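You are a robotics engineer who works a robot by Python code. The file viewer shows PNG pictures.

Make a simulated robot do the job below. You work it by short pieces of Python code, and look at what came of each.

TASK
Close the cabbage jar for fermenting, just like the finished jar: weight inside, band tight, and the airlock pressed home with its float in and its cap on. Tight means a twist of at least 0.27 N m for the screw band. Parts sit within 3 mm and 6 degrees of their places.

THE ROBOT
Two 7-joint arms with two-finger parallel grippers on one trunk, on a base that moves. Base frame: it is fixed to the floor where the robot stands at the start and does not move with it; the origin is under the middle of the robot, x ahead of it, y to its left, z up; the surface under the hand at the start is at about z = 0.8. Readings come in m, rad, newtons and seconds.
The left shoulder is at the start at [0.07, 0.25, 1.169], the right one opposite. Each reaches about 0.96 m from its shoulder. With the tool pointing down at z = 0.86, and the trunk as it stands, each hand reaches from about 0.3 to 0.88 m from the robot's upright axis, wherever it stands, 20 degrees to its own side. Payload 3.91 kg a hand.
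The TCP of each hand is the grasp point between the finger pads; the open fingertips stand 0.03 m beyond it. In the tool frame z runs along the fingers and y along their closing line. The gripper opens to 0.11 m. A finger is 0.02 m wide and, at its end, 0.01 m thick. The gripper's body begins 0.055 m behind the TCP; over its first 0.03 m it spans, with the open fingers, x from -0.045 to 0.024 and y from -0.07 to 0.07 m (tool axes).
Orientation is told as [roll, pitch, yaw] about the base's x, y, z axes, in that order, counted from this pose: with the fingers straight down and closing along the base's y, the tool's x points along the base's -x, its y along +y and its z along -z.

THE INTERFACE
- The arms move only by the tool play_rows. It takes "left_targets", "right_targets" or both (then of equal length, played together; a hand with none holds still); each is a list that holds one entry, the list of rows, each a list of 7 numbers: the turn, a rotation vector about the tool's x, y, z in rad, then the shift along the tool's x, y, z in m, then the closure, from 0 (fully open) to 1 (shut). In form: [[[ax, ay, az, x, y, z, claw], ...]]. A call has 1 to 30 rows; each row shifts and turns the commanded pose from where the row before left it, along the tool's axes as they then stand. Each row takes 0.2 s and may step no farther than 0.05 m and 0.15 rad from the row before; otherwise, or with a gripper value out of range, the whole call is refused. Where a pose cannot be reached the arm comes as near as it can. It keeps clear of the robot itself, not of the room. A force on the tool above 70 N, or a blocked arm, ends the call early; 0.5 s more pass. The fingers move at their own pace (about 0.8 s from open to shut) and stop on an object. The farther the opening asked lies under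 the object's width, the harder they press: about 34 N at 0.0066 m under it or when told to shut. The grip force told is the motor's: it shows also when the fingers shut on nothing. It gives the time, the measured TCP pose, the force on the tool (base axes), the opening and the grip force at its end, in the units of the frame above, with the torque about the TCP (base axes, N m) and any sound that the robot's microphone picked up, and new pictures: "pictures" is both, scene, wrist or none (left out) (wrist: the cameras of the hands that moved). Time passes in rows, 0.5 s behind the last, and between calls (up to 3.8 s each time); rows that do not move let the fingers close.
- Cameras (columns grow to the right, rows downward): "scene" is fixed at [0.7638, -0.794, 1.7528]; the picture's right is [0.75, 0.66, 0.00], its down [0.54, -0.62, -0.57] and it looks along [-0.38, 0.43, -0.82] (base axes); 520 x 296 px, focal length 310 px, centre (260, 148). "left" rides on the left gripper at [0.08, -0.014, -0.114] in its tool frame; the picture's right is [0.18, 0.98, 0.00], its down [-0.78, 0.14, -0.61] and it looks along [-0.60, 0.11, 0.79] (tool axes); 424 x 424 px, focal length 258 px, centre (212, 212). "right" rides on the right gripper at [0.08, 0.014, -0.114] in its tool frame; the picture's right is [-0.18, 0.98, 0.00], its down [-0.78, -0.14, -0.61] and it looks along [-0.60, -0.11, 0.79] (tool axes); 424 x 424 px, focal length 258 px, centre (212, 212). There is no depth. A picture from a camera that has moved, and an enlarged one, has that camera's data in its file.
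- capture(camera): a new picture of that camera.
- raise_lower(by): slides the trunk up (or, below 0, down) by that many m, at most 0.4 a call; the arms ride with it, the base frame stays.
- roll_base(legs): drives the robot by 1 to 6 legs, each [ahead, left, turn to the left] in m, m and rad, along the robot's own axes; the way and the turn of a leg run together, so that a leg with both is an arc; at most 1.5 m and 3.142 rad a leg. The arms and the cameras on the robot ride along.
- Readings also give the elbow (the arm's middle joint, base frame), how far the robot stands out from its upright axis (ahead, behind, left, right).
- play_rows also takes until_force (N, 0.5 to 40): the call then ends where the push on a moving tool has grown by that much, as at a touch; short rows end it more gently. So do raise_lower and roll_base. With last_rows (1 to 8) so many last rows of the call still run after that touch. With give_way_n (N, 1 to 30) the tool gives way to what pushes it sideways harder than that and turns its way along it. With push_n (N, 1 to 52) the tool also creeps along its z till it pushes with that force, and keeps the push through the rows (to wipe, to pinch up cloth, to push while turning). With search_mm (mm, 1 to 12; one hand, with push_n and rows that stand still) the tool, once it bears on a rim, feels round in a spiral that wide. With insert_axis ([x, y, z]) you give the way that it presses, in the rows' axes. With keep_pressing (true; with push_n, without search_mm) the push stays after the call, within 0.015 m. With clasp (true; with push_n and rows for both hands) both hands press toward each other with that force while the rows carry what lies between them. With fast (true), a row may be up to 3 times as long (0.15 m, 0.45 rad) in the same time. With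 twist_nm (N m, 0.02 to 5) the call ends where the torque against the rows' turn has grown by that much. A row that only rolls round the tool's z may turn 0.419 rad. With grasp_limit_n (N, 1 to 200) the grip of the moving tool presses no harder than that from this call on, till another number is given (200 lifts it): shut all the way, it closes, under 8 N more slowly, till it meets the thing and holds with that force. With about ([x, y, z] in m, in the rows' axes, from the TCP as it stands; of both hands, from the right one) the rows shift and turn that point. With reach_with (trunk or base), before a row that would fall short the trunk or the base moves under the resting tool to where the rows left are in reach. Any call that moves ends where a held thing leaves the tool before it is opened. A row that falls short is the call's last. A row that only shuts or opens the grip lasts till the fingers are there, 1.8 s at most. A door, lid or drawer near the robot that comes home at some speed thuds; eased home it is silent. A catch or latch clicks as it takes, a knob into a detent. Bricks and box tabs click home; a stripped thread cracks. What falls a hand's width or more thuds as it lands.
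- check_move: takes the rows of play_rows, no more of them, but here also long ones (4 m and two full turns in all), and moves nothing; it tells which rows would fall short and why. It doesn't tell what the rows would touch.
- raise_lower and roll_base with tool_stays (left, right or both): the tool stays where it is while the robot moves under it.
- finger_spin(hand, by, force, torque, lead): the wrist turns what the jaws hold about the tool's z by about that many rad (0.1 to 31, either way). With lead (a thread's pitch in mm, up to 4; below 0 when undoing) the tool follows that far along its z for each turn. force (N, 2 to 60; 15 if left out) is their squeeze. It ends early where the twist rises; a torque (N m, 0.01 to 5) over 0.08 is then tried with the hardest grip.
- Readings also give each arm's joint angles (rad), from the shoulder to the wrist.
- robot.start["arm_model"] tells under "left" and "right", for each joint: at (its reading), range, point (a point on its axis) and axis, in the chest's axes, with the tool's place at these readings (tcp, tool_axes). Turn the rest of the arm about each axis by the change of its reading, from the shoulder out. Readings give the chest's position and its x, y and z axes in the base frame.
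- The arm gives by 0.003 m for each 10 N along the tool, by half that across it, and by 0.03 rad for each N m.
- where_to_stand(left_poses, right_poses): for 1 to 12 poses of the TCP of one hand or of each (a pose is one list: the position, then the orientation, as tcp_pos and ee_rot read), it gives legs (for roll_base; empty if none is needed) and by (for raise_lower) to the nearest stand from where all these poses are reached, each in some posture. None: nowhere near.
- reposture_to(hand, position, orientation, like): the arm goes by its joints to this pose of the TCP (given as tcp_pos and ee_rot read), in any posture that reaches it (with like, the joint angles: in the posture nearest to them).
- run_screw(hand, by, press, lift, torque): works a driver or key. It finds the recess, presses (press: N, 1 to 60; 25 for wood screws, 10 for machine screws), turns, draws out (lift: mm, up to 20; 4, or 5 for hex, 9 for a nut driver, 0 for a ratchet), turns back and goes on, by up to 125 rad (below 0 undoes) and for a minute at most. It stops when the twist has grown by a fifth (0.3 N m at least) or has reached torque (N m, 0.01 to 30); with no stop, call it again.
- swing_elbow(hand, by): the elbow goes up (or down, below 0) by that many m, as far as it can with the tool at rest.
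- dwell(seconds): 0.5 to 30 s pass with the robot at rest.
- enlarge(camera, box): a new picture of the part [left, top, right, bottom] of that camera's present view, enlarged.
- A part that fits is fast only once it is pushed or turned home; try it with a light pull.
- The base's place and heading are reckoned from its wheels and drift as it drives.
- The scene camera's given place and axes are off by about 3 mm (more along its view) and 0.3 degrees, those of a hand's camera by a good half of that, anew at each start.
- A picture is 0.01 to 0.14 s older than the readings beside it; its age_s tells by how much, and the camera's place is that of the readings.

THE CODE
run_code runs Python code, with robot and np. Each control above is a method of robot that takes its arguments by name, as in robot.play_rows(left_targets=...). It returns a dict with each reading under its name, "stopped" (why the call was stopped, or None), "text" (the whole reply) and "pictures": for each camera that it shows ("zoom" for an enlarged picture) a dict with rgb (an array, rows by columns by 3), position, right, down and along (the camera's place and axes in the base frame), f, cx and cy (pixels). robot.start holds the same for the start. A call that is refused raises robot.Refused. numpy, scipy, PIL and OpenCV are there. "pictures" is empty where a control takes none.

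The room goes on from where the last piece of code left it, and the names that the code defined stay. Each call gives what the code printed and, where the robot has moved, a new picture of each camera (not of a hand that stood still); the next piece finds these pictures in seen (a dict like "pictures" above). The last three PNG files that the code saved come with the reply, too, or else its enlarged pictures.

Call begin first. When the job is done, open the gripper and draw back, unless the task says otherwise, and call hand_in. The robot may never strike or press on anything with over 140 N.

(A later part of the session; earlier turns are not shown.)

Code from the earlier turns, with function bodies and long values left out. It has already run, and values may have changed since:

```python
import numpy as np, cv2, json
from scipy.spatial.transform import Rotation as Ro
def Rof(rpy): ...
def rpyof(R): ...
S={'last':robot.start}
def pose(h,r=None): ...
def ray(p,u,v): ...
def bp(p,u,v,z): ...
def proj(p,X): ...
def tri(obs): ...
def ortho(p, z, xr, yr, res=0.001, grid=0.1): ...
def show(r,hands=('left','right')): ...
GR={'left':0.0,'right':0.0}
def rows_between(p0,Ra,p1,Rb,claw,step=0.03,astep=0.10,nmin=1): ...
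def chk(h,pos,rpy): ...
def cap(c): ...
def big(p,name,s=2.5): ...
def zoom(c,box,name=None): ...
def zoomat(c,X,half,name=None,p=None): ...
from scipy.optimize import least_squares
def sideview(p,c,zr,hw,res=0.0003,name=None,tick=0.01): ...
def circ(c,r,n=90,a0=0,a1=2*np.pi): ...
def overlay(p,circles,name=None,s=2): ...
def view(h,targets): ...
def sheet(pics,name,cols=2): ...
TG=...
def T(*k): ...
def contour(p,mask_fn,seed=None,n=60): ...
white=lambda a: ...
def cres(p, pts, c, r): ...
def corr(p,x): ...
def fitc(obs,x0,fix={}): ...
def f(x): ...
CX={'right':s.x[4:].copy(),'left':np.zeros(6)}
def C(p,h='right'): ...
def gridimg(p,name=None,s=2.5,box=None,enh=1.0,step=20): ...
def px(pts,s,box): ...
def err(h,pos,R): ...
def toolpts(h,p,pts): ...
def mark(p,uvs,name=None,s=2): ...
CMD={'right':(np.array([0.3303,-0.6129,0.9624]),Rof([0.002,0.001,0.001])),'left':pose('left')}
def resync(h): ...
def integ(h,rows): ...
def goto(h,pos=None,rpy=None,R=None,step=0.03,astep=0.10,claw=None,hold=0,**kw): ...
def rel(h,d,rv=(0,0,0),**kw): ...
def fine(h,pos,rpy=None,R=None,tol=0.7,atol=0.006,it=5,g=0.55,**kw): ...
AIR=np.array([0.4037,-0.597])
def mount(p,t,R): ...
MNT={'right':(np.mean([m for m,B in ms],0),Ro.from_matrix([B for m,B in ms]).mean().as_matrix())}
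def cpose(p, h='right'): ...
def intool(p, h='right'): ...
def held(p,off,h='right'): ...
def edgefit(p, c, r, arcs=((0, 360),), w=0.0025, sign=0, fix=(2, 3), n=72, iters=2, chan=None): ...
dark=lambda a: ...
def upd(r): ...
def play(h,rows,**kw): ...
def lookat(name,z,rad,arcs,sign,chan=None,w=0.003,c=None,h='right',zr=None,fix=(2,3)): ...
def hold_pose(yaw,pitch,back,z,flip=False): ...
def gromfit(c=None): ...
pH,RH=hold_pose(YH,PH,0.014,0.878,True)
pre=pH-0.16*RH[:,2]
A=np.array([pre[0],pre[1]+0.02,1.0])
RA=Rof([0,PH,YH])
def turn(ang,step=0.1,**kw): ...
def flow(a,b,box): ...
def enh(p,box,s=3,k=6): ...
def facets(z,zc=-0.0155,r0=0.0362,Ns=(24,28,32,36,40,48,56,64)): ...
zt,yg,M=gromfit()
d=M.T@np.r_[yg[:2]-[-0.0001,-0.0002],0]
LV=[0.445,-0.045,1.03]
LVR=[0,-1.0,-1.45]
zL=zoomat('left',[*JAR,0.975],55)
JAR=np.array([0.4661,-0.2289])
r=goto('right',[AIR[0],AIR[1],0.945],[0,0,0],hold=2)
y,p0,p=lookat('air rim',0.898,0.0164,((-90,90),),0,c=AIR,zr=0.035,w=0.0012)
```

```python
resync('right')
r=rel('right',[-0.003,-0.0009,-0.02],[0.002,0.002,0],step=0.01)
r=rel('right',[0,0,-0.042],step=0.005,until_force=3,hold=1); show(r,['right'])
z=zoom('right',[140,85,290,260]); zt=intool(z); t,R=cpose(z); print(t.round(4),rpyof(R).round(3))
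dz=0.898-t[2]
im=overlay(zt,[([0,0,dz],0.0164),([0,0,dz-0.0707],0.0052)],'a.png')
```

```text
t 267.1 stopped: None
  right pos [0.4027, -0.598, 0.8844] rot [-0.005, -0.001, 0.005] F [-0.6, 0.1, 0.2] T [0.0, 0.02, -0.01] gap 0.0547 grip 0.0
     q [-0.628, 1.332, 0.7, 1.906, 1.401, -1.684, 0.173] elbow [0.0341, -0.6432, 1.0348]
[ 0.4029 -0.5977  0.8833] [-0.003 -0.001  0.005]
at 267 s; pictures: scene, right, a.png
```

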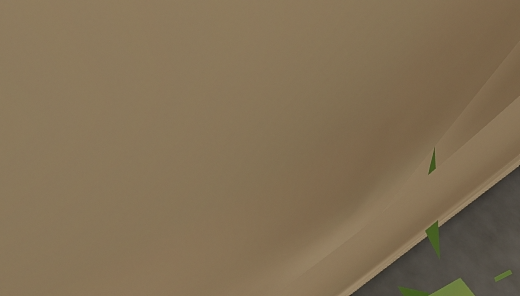

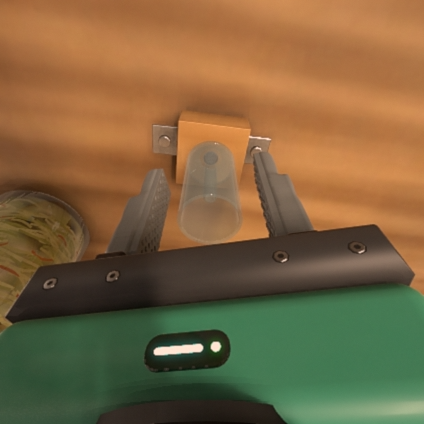

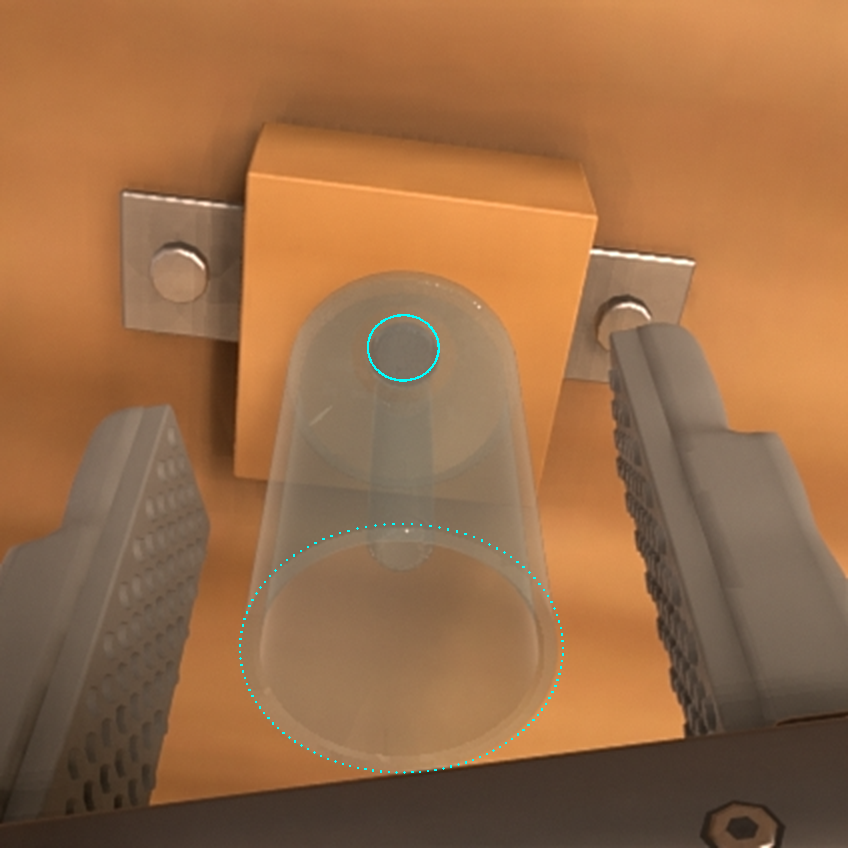

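```python
r=goto('right',claw=1.0,hold=3,grasp_limit_n=25); show(r,['right'])
r=rel('right',[0,0,0.04],step=0.003,until_force=12); show(r,['right'])
if not r['stopped']:
    r=rel('right',[0,0,0.04],step=0.01,hold=2); show(r,['right'])
zA=zoom('right',[140,85,290,260]); zt=intool(zA)
overlay(zt,[([0,0,dz],0.0164),([0,0,dz-0.0707],0.0052)],'a.png')
```

```text
t 268.9 stopped: None
  right pos [0.403, -0.5977, 0.8851] rot [0.001, 0.005, 0.004] F [0.3, 0.0, 0.4] T [0.0, 0.01, -0.02] gap 0.0323 grip 20.1
     q [-0.627, 1.335, 0.696, 1.902, 1.408, -1.686, 0.173] elbow [0.0354, -0.6421, 1.0357]
t 272.0 stopped: None
  right pos [0.4038, -0.5988, 0.9262] rot [0.002, 0.005, 0.004] F [0.7, 0.2, -0.9] T [0.0, -0.01, 0.01] gap 0.0323 grip 20.9
     q [-0.585, 1.351, 0.756, 1.904, 1.447, -1.78, 0.178] elbow [0.0415, -0.6434, 1.0428]
t 273.7 stopped: None
  right pos [0.4032, -0.5986, 0.9657] rot [0.002, 0.005, 0.004] F [1.1, 0.4, -1.0] T [0.03, -0.01, 0.0] gap 0.0323 grip 20.2
     q [-0.548, 1.375, 0.806, 1.899, 1.489, -1.859, 0.188] elbow [0.0492, -0.6442, 1.0521]
at 274 s; pictures: scene, right, a.png
```

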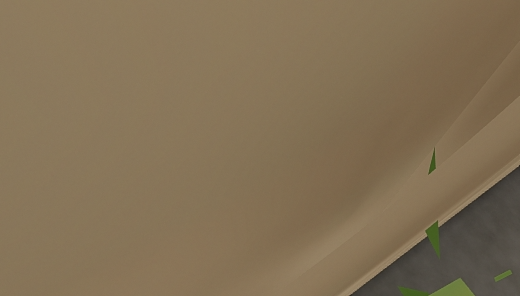

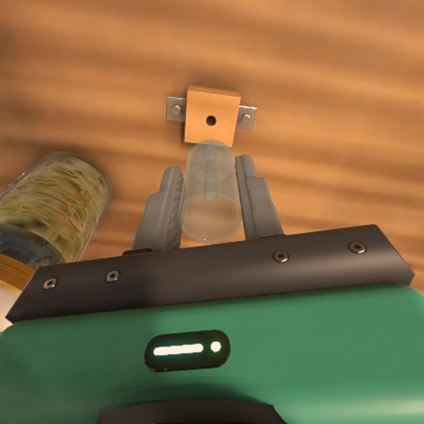

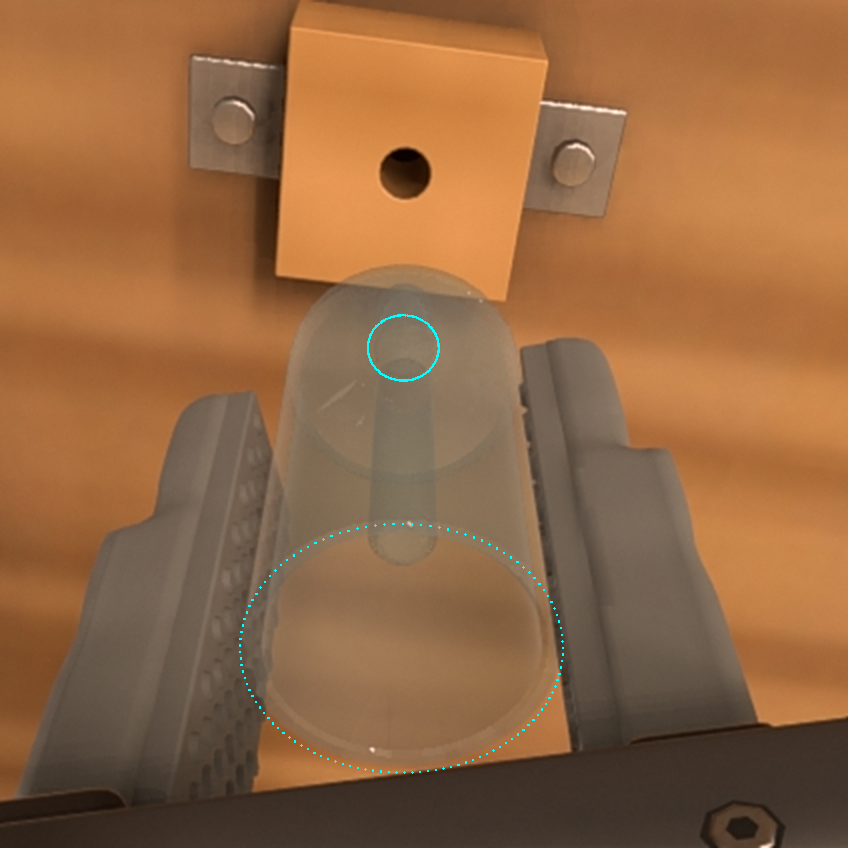

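```python
r=upd(robot.raise_lower(by=0.10,tool_stays='both')); resync('right');resync('left')
r=goto('right',[0.41,-0.56,1.09],[0,0,0])
r=goto('right',[*JAR,1.09],[0,0,0],hold=2); show(r)
zL=zoomat('left',[*JAR,1.02],55); sideview(zL,JAR,(0.96,1.09),0.05,0.00013,'b.png')
z=zoom('right',[160,90,260,190]); p=C(z)
overlay(p,[([*JAR,0.9823],0.0109)],'a.png')
```

```text
t 281.1 stopped: None
  left pos [0.4434, -0.0441, 1.0282] rot [0.005, -1.004, -1.459] F [-0.7, 0.7, 0.3] T [0.01, 0.0, 0.0] gap 0.11 grip 0.0
     q [1.869, 0.543, -2.15, 2.206, -2.594, 0.148, -2.089] elbow [0.4099, 0.4409, 1.3048]
  right pos [0.4639, -0.2271, 1.0927] rot [-0.006, -0.002, 0.003] F [0.0, 0.3, 1.0] T [-0.02, 0.0, 0.02] gap 0.0323 grip 20.6
     q [-0.822, 2.318, 0.887, 2.169, 1.929, -1.244, 1.112] elbow [0.288, -0.5332, 1.3963]
at 281 s; pictures: scene, right, b.png, a.png
```

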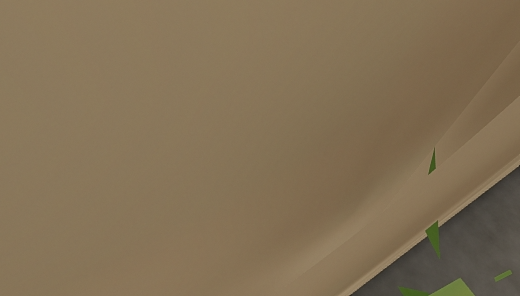

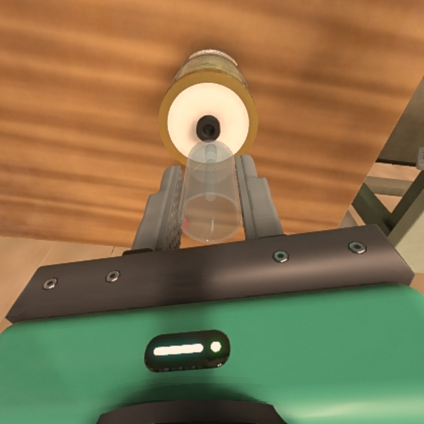

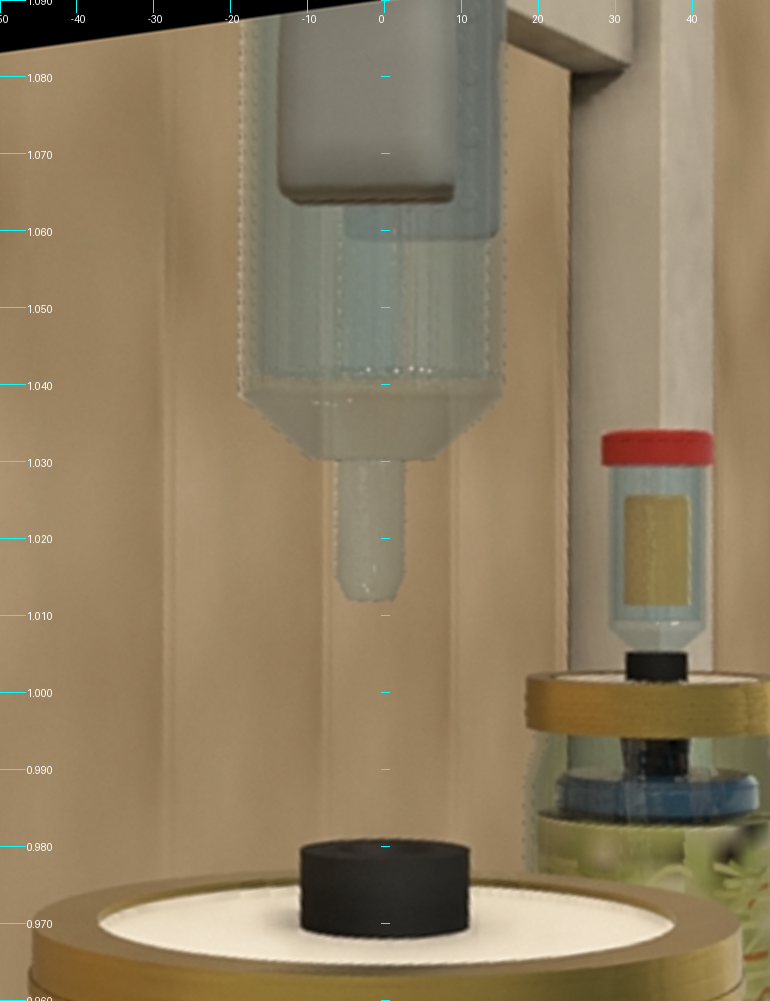

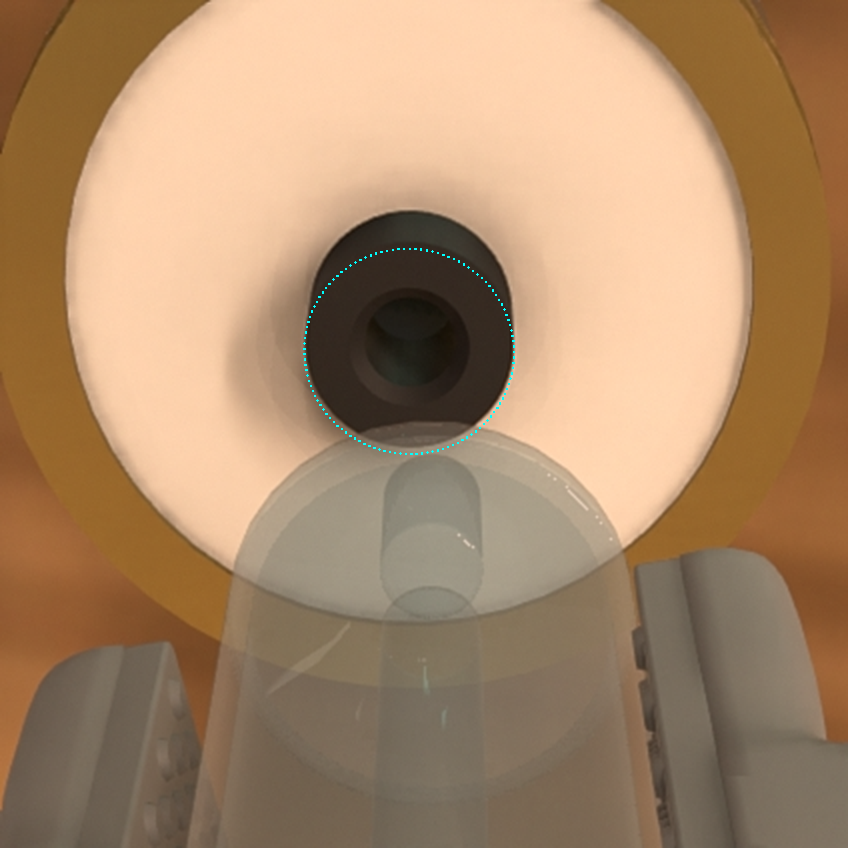

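```python
r=rel('right',[-0.0013,-0.0024,-0.028],[0.004,0.004,0],step=0.005,hold=2); show(r,['right'])
zL=zoomat('left',[*JAR,0.995],36); sideview(zL,JAR,(0.965,1.025),0.03,0.00007,'b.png',0.005)
z=zoom('right',[175,115,247,187]); gridimg(z,'a.png',2,None,2.0)
```

```text
t 282.8 stopped: None
  right pos [0.4644, -0.232, 1.0626] rot [0.003, 0.004, 0.004] F [-0.2, 0.4, -0.3] T [-0.01, -0.01, 0.0] gap 0.0323 grip 19.6
     q [-0.864, 2.313, 0.848, 2.18, 1.874, -1.192, 1.119] elbow [0.2946, -0.5347, 1.384]
at 283 s; pictures: scene, right, b.png, a.png
```

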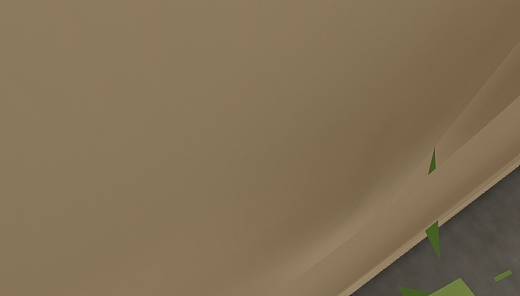

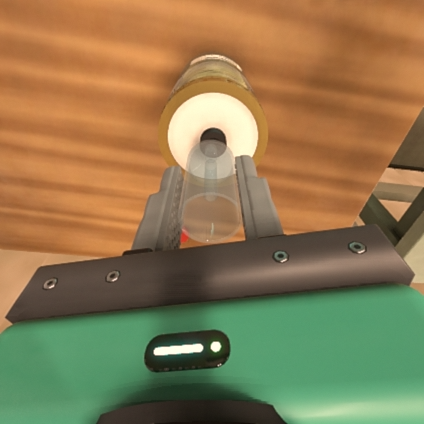

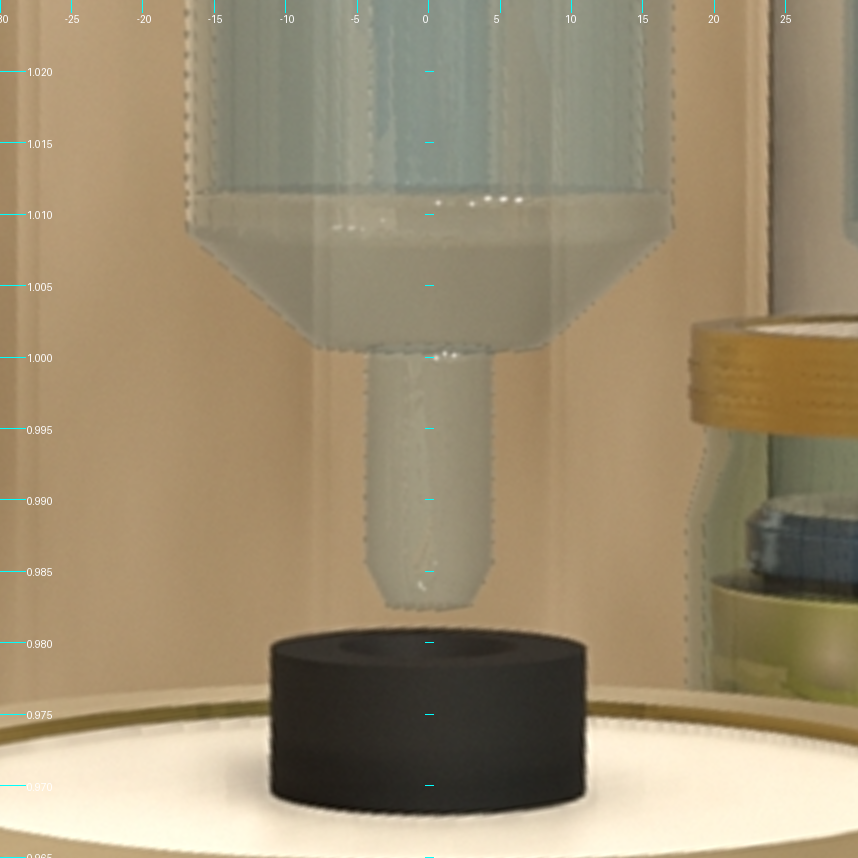

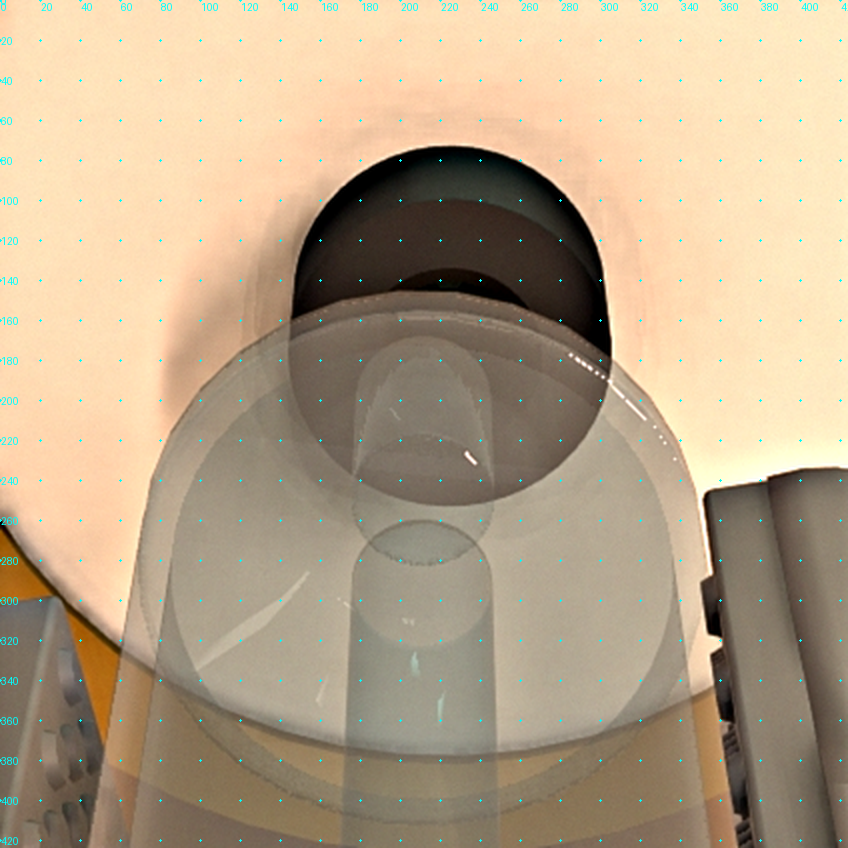

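```python
def stemcheck():
    z=zoom('right',[175,115,247,187]); a=z['rgb'].astype(float).sum(-1)
    rows=range(100,140); cs=[np.mean(np.where(a[v]<300)[0])+0.5 for v in rows if (a[v]<300).sum()>40]
    print('grommet u',np.mean(cs).round(1),'stem u 211.5 -> mm',((np.mean(cs)-211.5)/7.4).round(2)); return z,(np.mean(cs)-211.5)/7400
for i in range(4):
    z,d=stemcheck()
    if abs(d)<0.0006: break
    r=rel('right',[-0.1*d*0.7,0.7*d,0],hold=1); print(r['right_tcp_pos'])
zL=zoomat('left',[*JAR,0.995],36); sideview(zL,JAR,(0.965,1.025),0.03,0.00007,'b.png',0.005)
z,d=stemcheck(); gridimg(z,'a.png',2,None,2.0)
```

```text
grommet u 224.6 stem u 211.5 -> mm 1.77
[0.4635, -0.23, 1.063]
grommet u 215.2 stem u 211.5 -> mm 0.5
grommet u 215.4 stem u 211.5 -> mm 0.53
at 283 s; pictures: scene, b.png, a.png
```

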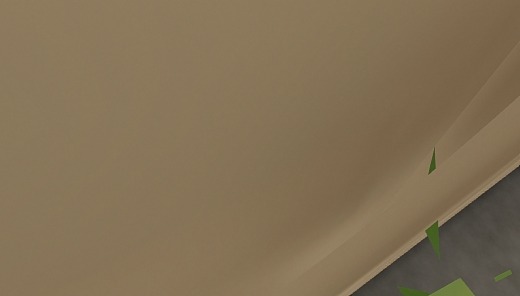

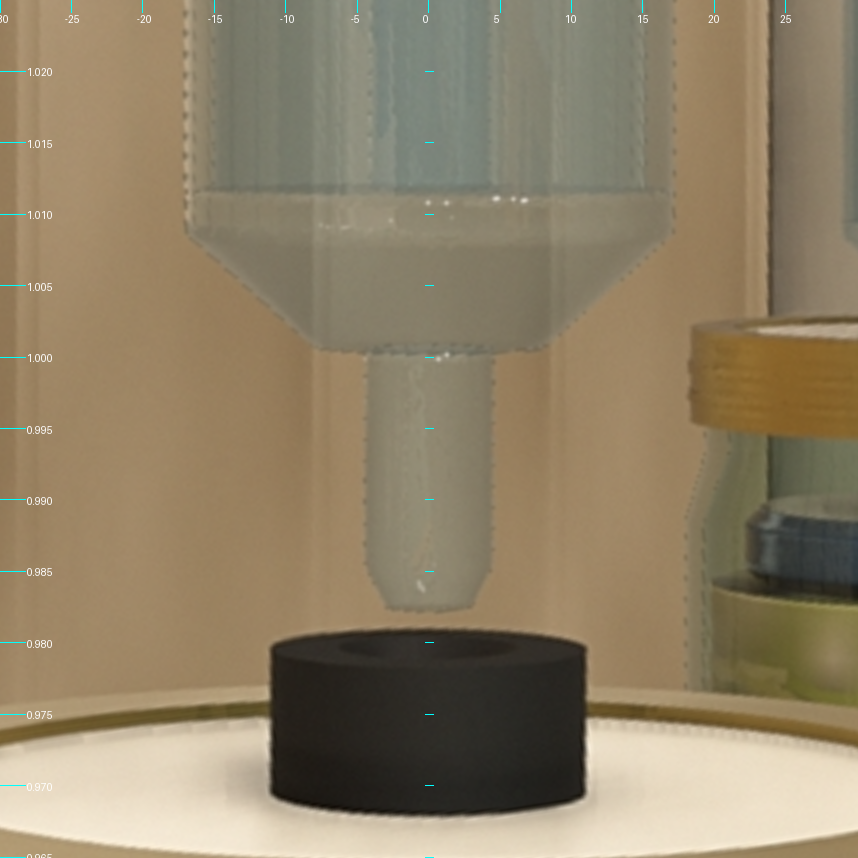

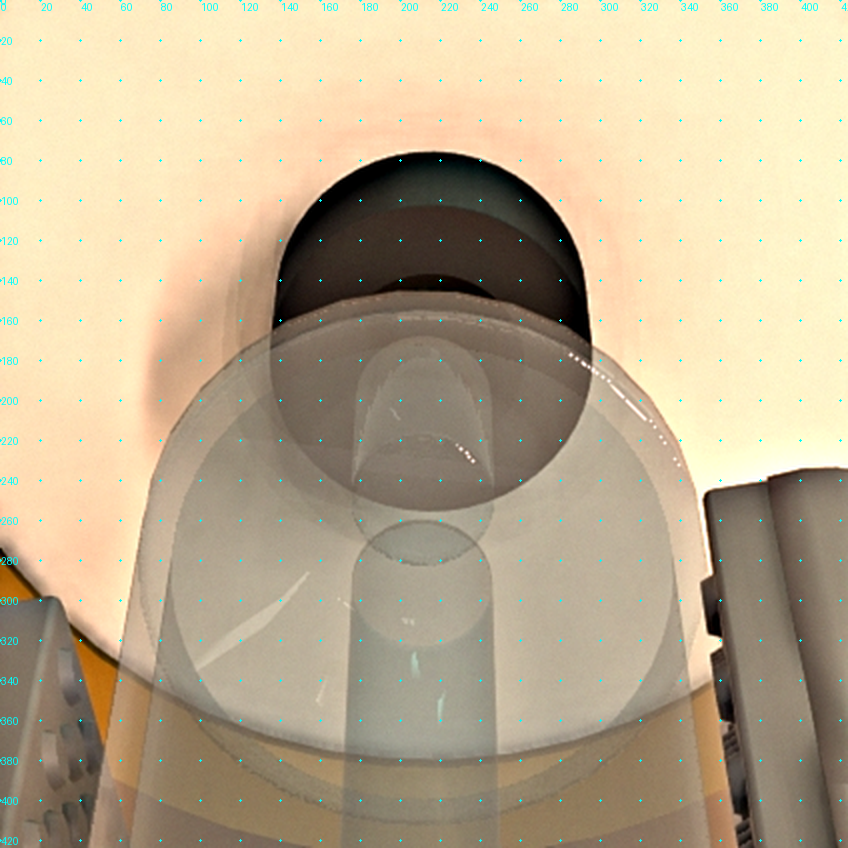

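```python
r=goto('right',claw=1.0,hold=2,grasp_limit_n=200)
r=rel('right',[0,0.0002,-0.022],step=0.001,until_force=6); show(r,['right'])
zL=zoomat('left',[*JAR,0.995],36); sideview(zL,JAR,(0.965,1.025),0.03,0.00007,'b.png',0.005)
```

```text
>> heard: snap
  >> stopped in row 23 (right hand): the force on the tool changed by as much as was asked; the commanded pose now lies on the row's line, as far along as the tool got
t 289.2 stopped: stopped in row 23 (right hand): the force on the tool changed by as much as was asked; the commanded pose now lies on the row's line, as far along as the tool got
  right pos [0.4632, -0.229, 1.0417] rot [0.003, 0.004, 0.004] F [-0.2, 0.2, -0.1] T [0.01, 0.0, -0.01] gap 0.0324 grip 33.1
     q [-0.904, 2.321, 0.834, 2.185, 1.829, -1.157, 1.141] elbow [0.3005, -0.5319, 1.3766]
heard snap
at 289 s; pictures: scene, right, b.png
```

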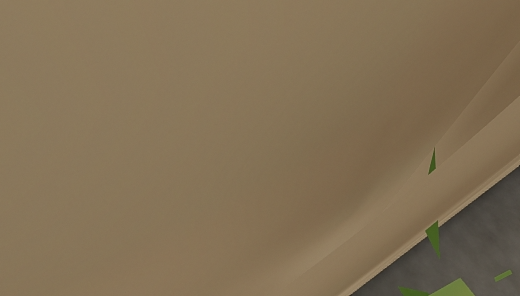

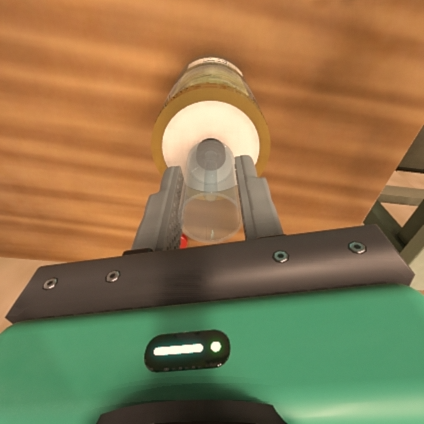

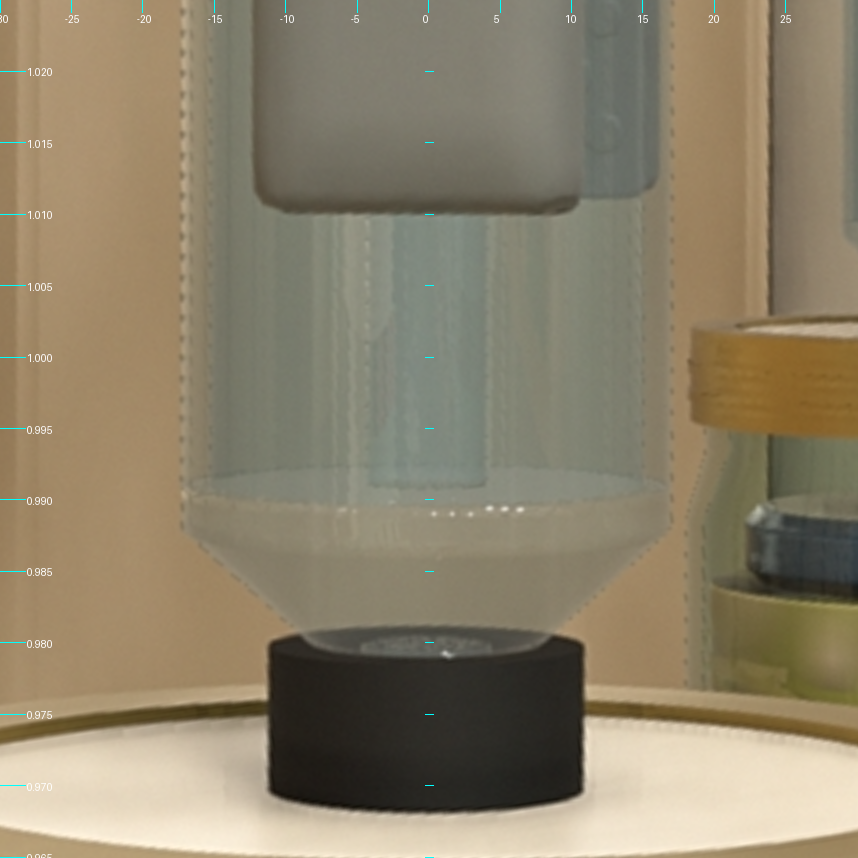

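```python
r=play('right',[[0,0,0,0,0,0,1.0]]*6,push_n=15); show(r,['right']); print(r.get('right_mean force'))
r=rel('right',[0,0,0.004],step=0.001); show(r,['right'])
for i in range(6):
    r=rel('right',[0,0,0.0005],hold=2); f=r['right_mean force'][2] if 'right_mean force' in r else r['right_wrist_force'][2]; print(r['right_tcp_pos'],f)
    if f<-2: break
zL=zoomat('left',[*JAR,0.995],36); a=sideview(zL,JAR,(0.965,1.025),0.03,0.0001,None,0.005)
r=play('right',[[0,0,0,0,0,0,1.0]]*8,push_n=15); show(r,['right'])
r=rel('right',[0,0,0.0035],step=0.001,hold=1); show(r,['right'])
zL=zoomat('left',[*JAR,0.995],36); b=sideview(zL,JAR,(0.965,1.025),0.03,0.0001,None,0.005)
sheet([a,b],'a.png')
```

```text
t 290.6 stopped: None
  right pos [0.4629, -0.229, 1.0415] rot [0.0, 0.002, 0.004] F [-0.5, -1.4, 15.0] T [-0.08, 0.01, 0.01] gap 0.0324 grip 33.1
     q [-0.904, 2.325, 0.833, 2.183, 1.826, -1.155, 1.141] elbow [0.3042, -0.5336, 1.3781]
[-0.21, -1.08, 13.86]
t 291.7 stopped: None
  right pos [0.463, -0.2291, 1.0416] rot [0.0, 0.004, 0.004] F [0.3, -0.7, 4.4] T [0.0, -0.04, -0.02] gap 0.0324 grip 33.4
     q [-0.902, 2.323, 0.831, 2.185, 1.827, -1.154, 1.141] elbow [0.2976, -0.5306, 1.3779]
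[0.4629, -0.2292, 1.0416] 2.42
[0.4628, -0.2293, 1.0416] 2.61
[0.4623, -0.2299, 1.0431] -0.35
[0.4626, -0.2298, 1.0433] -2.58
t 296.3 stopped: None
  right pos [0.4626, -0.2296, 1.043] rot [0.0, 0.001, 0.003] F [-1.4, -1.4, 14.1] T [-0.1, 0.09, 0.0] gap 0.0324 grip 33.8
     q [-0.901, 2.327, 0.827, 2.185, 1.827, -1.152, 1.143] elbow [0.3052, -0.5295, 1.381]
t 297.4 stopped: None
  right pos [0.4634, -0.23, 1.042] rot [0.002, 0.001, 0.003] F [-1.6, 2.4, 7.0] T [-0.02, -0.03, -0.04] gap 0.0324 grip 33.6
     q [-0.899, 2.325, 0.826, 2.183, 1.831, -1.15, 1.14] elbow [0.3001, -0.5297, 1.3825]
at 297 s; pictures: scene, a.png
```

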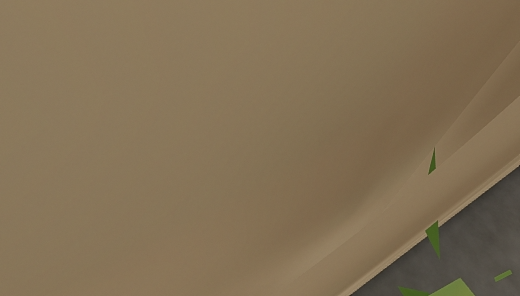

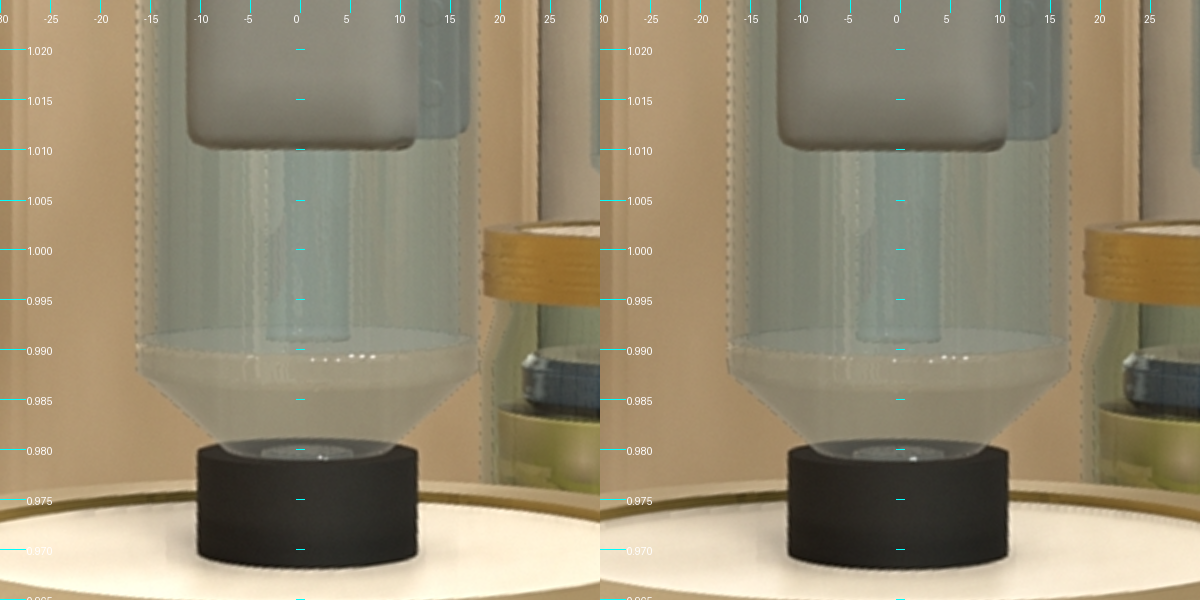

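```python
r=rel('right',[0,0,0.0015],hold=1)
r=goto('right',claw=0.55,hold=3); resync('right'); show(r,['right'])
r=rel('right',[0,0,0.06],step=0.008)
r=goto('right',[JAR[0],JAR[1],1.12],[0,0,0],hold=2)
zL=zoomat('left',[*JAR,1.01],50); sideview(zL,JAR,(0.955,1.075),0.05,0.00013,'b.png')
z=zoom('right',[160,90,260,190]); gridimg(z,'a.png',2,None,2.0)
LA=[0.56,0.17,1.08]
print(chk('left',LA,[0,-0.9,-1.45]))
```

```text
cmd/measured differ [-0.0009  0.0005  0.006 ]
cmd/measured differ [0.     0.0011 0.0062]
t 299.1 stopped: None
  right pos [0.4626, -0.2307, 1.0418] rot [0.002, 0.003, 0.003] F [0.0, -0.1, -0.5] T [0.0, 0.0, 0.01] gap 0.0493 grip 0.0
     q [-0.899, 2.325, 0.826, 2.187, 1.829, -1.15, 1.14] elbow [0.2999, -0.5294, 1.3805]
left hand would fall short: row 4, 5 (row 4: joint 3, 5 at its end (1 is at the shoulder); short by 0.037 m and 0.017 rad; another posture of the arm reaches the last pose; with reach_with the robot looks for a place from which the rows are in reach)
at 302 s; pictures: scene, right, b.png, a.png
```

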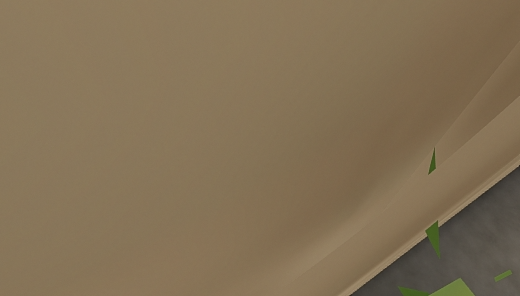

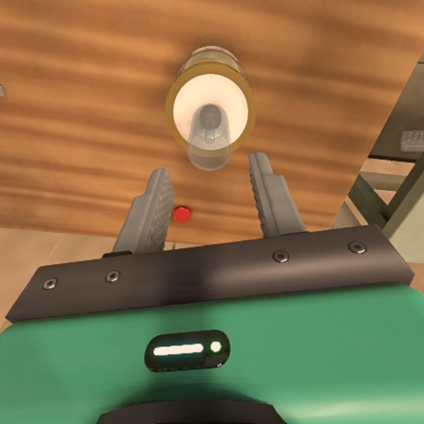

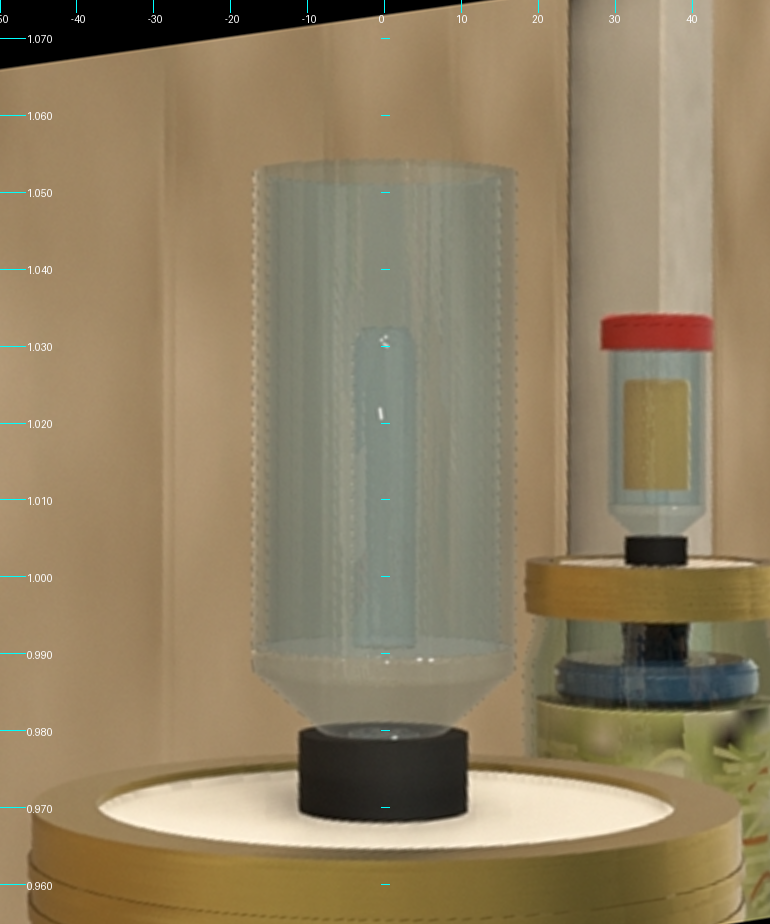

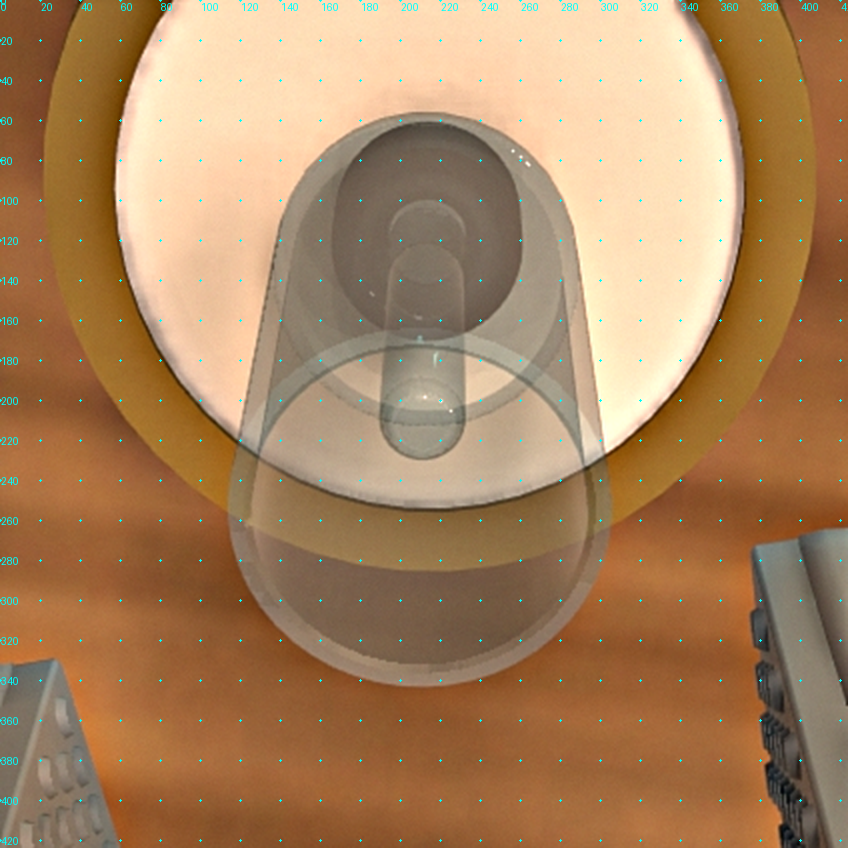

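```python
p=C(z); ya=fitc([(p,px([(228,505),(270,385),(418,328),(560,385),(612,505),(560,632),(420,687),(280,632)],2,(0,0)))],[*JAR,1.054,0.0167],{3:0.0167}); print(ya)
ya=fitc([(p,px([(228,505),(270,385),(418,328),(560,385),(612,505),(560,632),(420,687),(280,632)],2,(0,0)))],[*JAR,1.054,0.0167],{2:1.0545}); print(ya)
for P,Q in [([0.55,0.22,1.12],[0,-0.2,-0.6]),([0.6,0.2,1.1],[0,-0.5,-0.9]),([0.5,0.25,1.12],[0,0,-0.3])]:
    print(P,Q,chk('left',P,Q))
FL=np.array([0.372,-0.066])
p0,Ra=CMD['right']
for yaw in (0,0.5):
    rr=rows_between(p0,Ra,np.array([*FL,1.12]),Rof([0,0,yaw]),0.5,0.05,0.15)+rows_between(np.array([*FL,1.12]),Rof([0,0,yaw]),np.array([*FL,0.865]),Rof([0,0,yaw]),0.5,0.05,0.15)
    print(yaw,robot.check_move(right_targets=[rr])['text'])
```

```text
(array([ 0.46451517, -0.22982628,  1.05470853,  0.0167    ]), np.float64(0.14267236935755212))
(array([ 0.46460918, -0.22984567,  1.0545    ,  0.0167184 ]), np.float64(0.1429406709210691))
[0.55, 0.22, 1.12] [0, -0.2, -0.6] every row is in reach
[0.6, 0.2, 1.1] [0, -0.5, -0.9] left hand would fall short: row 3, 4, 5, 6 (row 3: joint 3, 5 at its end (1 is at the shoulder); short by 0.026 m and 0.07 rad; another posture of the arm reaches the last pose; with reach_with the robot looks for a place from which the rows are in reach)
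[0.5, 0.25, 1.12] [0, 0, -0.3] every row is in reach
0 right hand would fall short: row 4, 5, 6, 7, 8, 9, 10 (row 4: joint 1, 2 at its end (1 is at the shoulder); short by 0.023 m and 0.0 rad; the last pose is in reach with the trunk moved by -0.1 m; with reach_with the robot looks for a place from which the rows are in reach)
0.5 right hand would fall short: row 4, 5, 6, 7, 8, 9, 10 (row 4: joint 1, 2 at its end (1 is at the shoulder); short by 0.023 m and 0.052 rad; the last pose is in reach with the trunk moved by -0.1 m; with reach_with the robot looks for a place from which the rows are in reach)
at 302 s; pictures: scene
```

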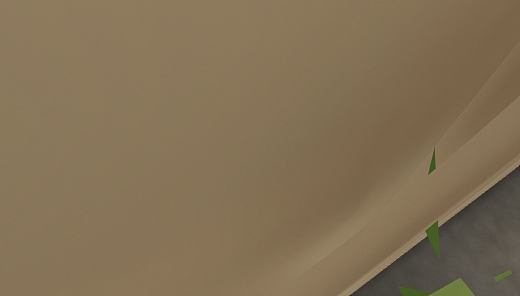

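```python
JAR=np.array([0.4647,-0.2297]); ATOP=1.0545
RV=[0.44,-0.42,1.06]; RVR=[0,-0.95,1.45]
r=goto('right',[0.46,-0.40,1.13],[0,0,0.3],claw=0.0)
print(chk('right',RV,RVR))
print(chk('left',[*FL,0.98],[0,0,-0.3]))
```

```text
every row is in reach
every row is in reach
at 304 s; pictures: scene, right
```

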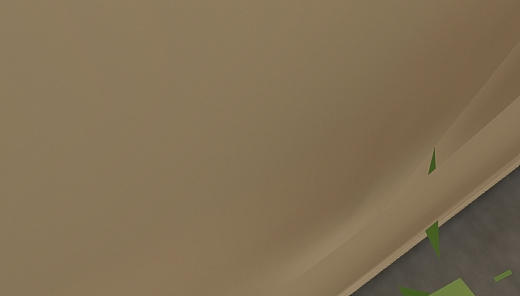

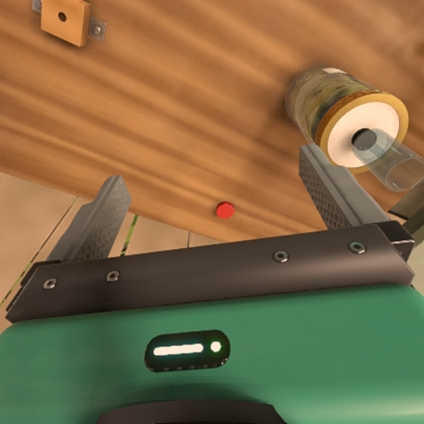

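```python
r=goto('right',RV,RVR,hold=1); show(r,['right'])
r=goto('left',[0.385,-0.055,1.0],[0,-0.3,-1.3])
r=goto('left',[*FL,0.93],[0,0,-1.3],hold=2,step=0.02); show(r,['left'])
TG['float']=([*FL,0.83],0.03)
vO=view('left',T('float'))
r=goto('left',[*FL,0.93],[0,0,0.6],hold=2,astep=0.14); show(r,['left'])
vP=view('left',T('float'))
r=goto('left',[*FL,0.91],[0,0,-0.3],hold=2,astep=0.14); show(r,['left'])
vQ=view('left',T('float'))
sheet([vO['z']['float'],vP['z']['float'],vQ['z']['float']],'a.png',3)
```

```text
t 307.6 stopped: None
  right pos [0.4404, -0.4193, 1.0599] rot [0.003, -0.949, 1.44] F [-0.3, -0.2, 0.2] T [0.02, 0.01, -0.02] gap 0.1095 grip 0.1
     q [-0.632, 1.421, 0.623, 1.922, 2.356, -1.274, -1.312] elbow [0.0548, -0.6466, 1.1656]
t 311.8 stopped: None
  left pos [0.3722, -0.0659, 0.9313] rot [-0.003, 0.002, -1.301] F [0.5, 1.1, 0.1] T [-0.03, 0.02, -0.01] gap 0.11 grip 0.0
     q [1.92, -0.021, -2.117, 2.025, -1.461, 0.93, -2.532] elbow [0.4495, 0.2286, 1.3406]
t 315.3 stopped: None
  left pos [0.3723, -0.0653, 0.9303] rot [0.0, 0.002, 0.599] F [0.4, -0.1, -1.0] T [-0.01, -0.01, -0.01] gap 0.11 grip 0.1
     q [2.023, -0.089, -2.201, 2.023, -1.37, 0.799, -0.661] elbow [0.4338, 0.1987, 1.3769]
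t 317.2 stopped: None
  left pos [0.3725, -0.0668, 0.9101] rot [0.0, 0.005, -0.296] F [-0.5, -0.7, -0.1] T [0.0, -0.03, -0.02] gap 0.11 grip 0.1
     q [1.944, -0.075, -2.194, 2.007, -1.449, 0.84, -1.525] elbow [0.4433, 0.2054, 1.3426]
at 317 s; pictures: scene, right, left, a.png
```

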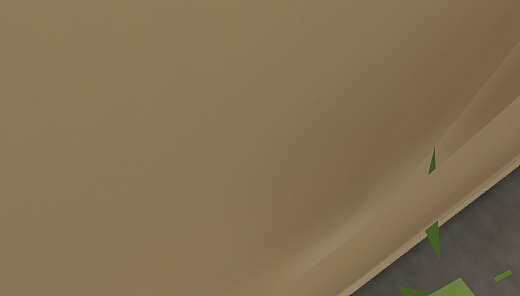

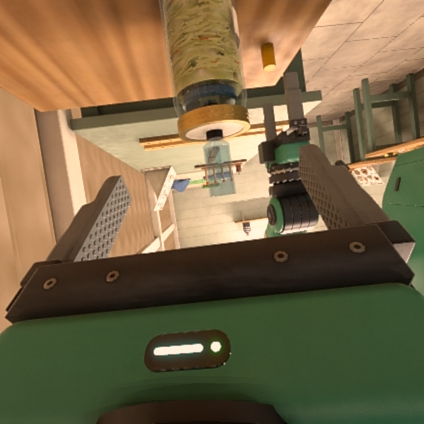

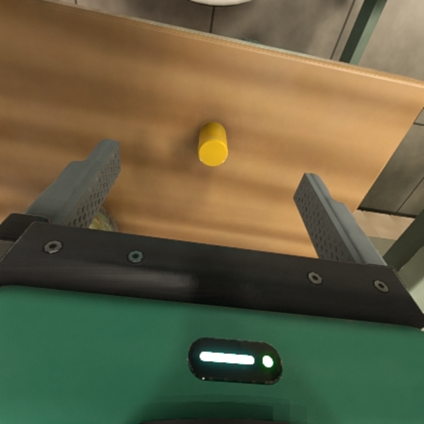

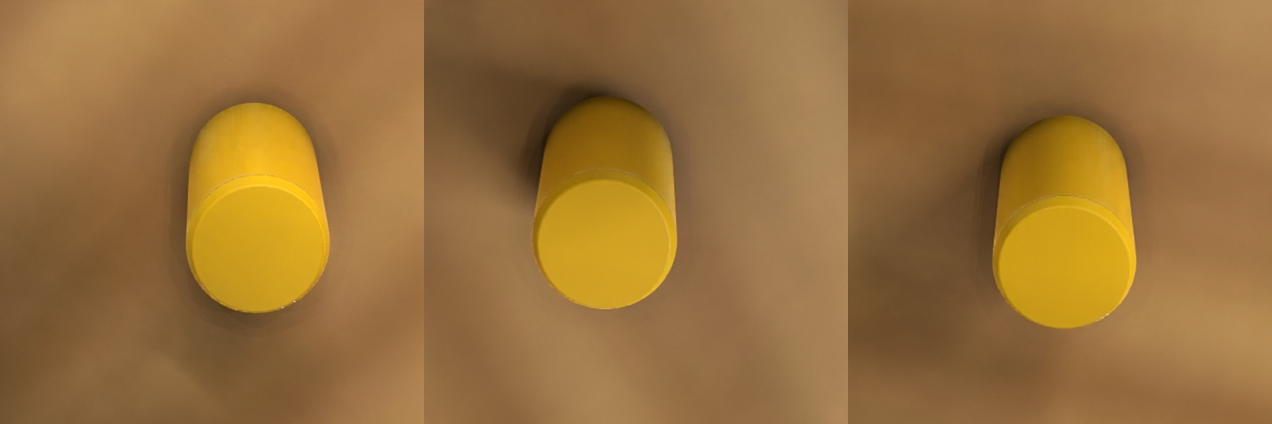

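```python
M_=np.diag([1,-1,1.]); mR,BR=MNT['right']
BL=M_@BR@np.diag([-1,1,1.]); MNT['left']=(M_@mR,BL)
for v in (vO,vP,vQ): 
    m,B=mount(v['p'],v['t'],v['R']); print(m.round(4),Ro.from_matrix(B.T@BL).as_rotvec().round(4))
yel=lambda a:((a[...,1]-a[...,2])>75)&(a[...,0]>120)
obs=[]
for v in (vO,vP,vQ):
    p=v['z']['float']; c=contour(p,yel,n=200); i=np.argsort(c[:,0]); vm=(c[i[:8],1].mean()+c[i[-8:],1].mean())/2
    obs.append((p,c[c[:,1]>vm+5]))
yf=fitc(obs,[*FL,0.84,0.011]);print(yf)
for o in obs: print(fitc([o],yf[0],{2:0.8405}))
def f(x):
    out=[cres(corr(p,x[4:]),pts,x[:3],x[3])/0.5/np.sqrt(len(pts)/4) for p,pts in obs]
    return np.concatenate(out+[x[4:7]/0.002,x[7:]/0.003,[(x[2]-0.8405)/0.001]])
s=least_squares(f,np.r_[yf[0],np.zeros(6)],x_scale=0.001);print(s.x.round(4))
CX['left']=s.x[4:].copy(); FL=s.x[:2].copy()
zR=C(zoomat('right',[*FL,0.83],36)); sideview(zR,FL,(0.79,0.86),0.03,0.0001,'a.png',0.005)
r=goto('left',claw=0.68,hold=3)
z=zoom('left',[160,110,270,220]); zt=intool(z,'left'); g=S['last']['left_finger_gap']/2
mark(zt,proj(zt,[[sx*0.01,sy*g,-zz] for sx in(-1,1) for sy in(-1,1) for zz in (0.03,0.02,0.01,0)]),'b.png')
```

```text
[ 0.0797 -0.0154 -0.1134] [0.0032 0.0017 0.0002]
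[ 0.081  -0.0154 -0.1139] [ 0.0002  0.0004 -0.0024]
[ 0.0802 -0.0141 -0.1125] [-0.0003  0.0011 -0.0013]
(array([ 0.38013618, -0.06681973,  0.83144022,  0.01174549]), np.float64(0.4791963423294459))
(array([ 0.37862041, -0.06382836,  0.8405    ,  0.01132718]), np.float64(0.07046526846103558))
(array([ 0.37632431, -0.06958417,  0.8405    ,  0.01124467]), np.float64(0.05408246721188262))
(array([ 0.37599874, -0.06605372,  0.8405    ,  0.01126126]), np.float64(0.06026328838548705))
[ 3.795e-01 -6.750e-02  8.403e-01  1.130e-02 -8.000e-04  2.700e-03
  9.000e-04 -1.500e-03 -2.000e-04  0.000e+00]
at 319 s; pictures: scene, left, a.png, b.png
```

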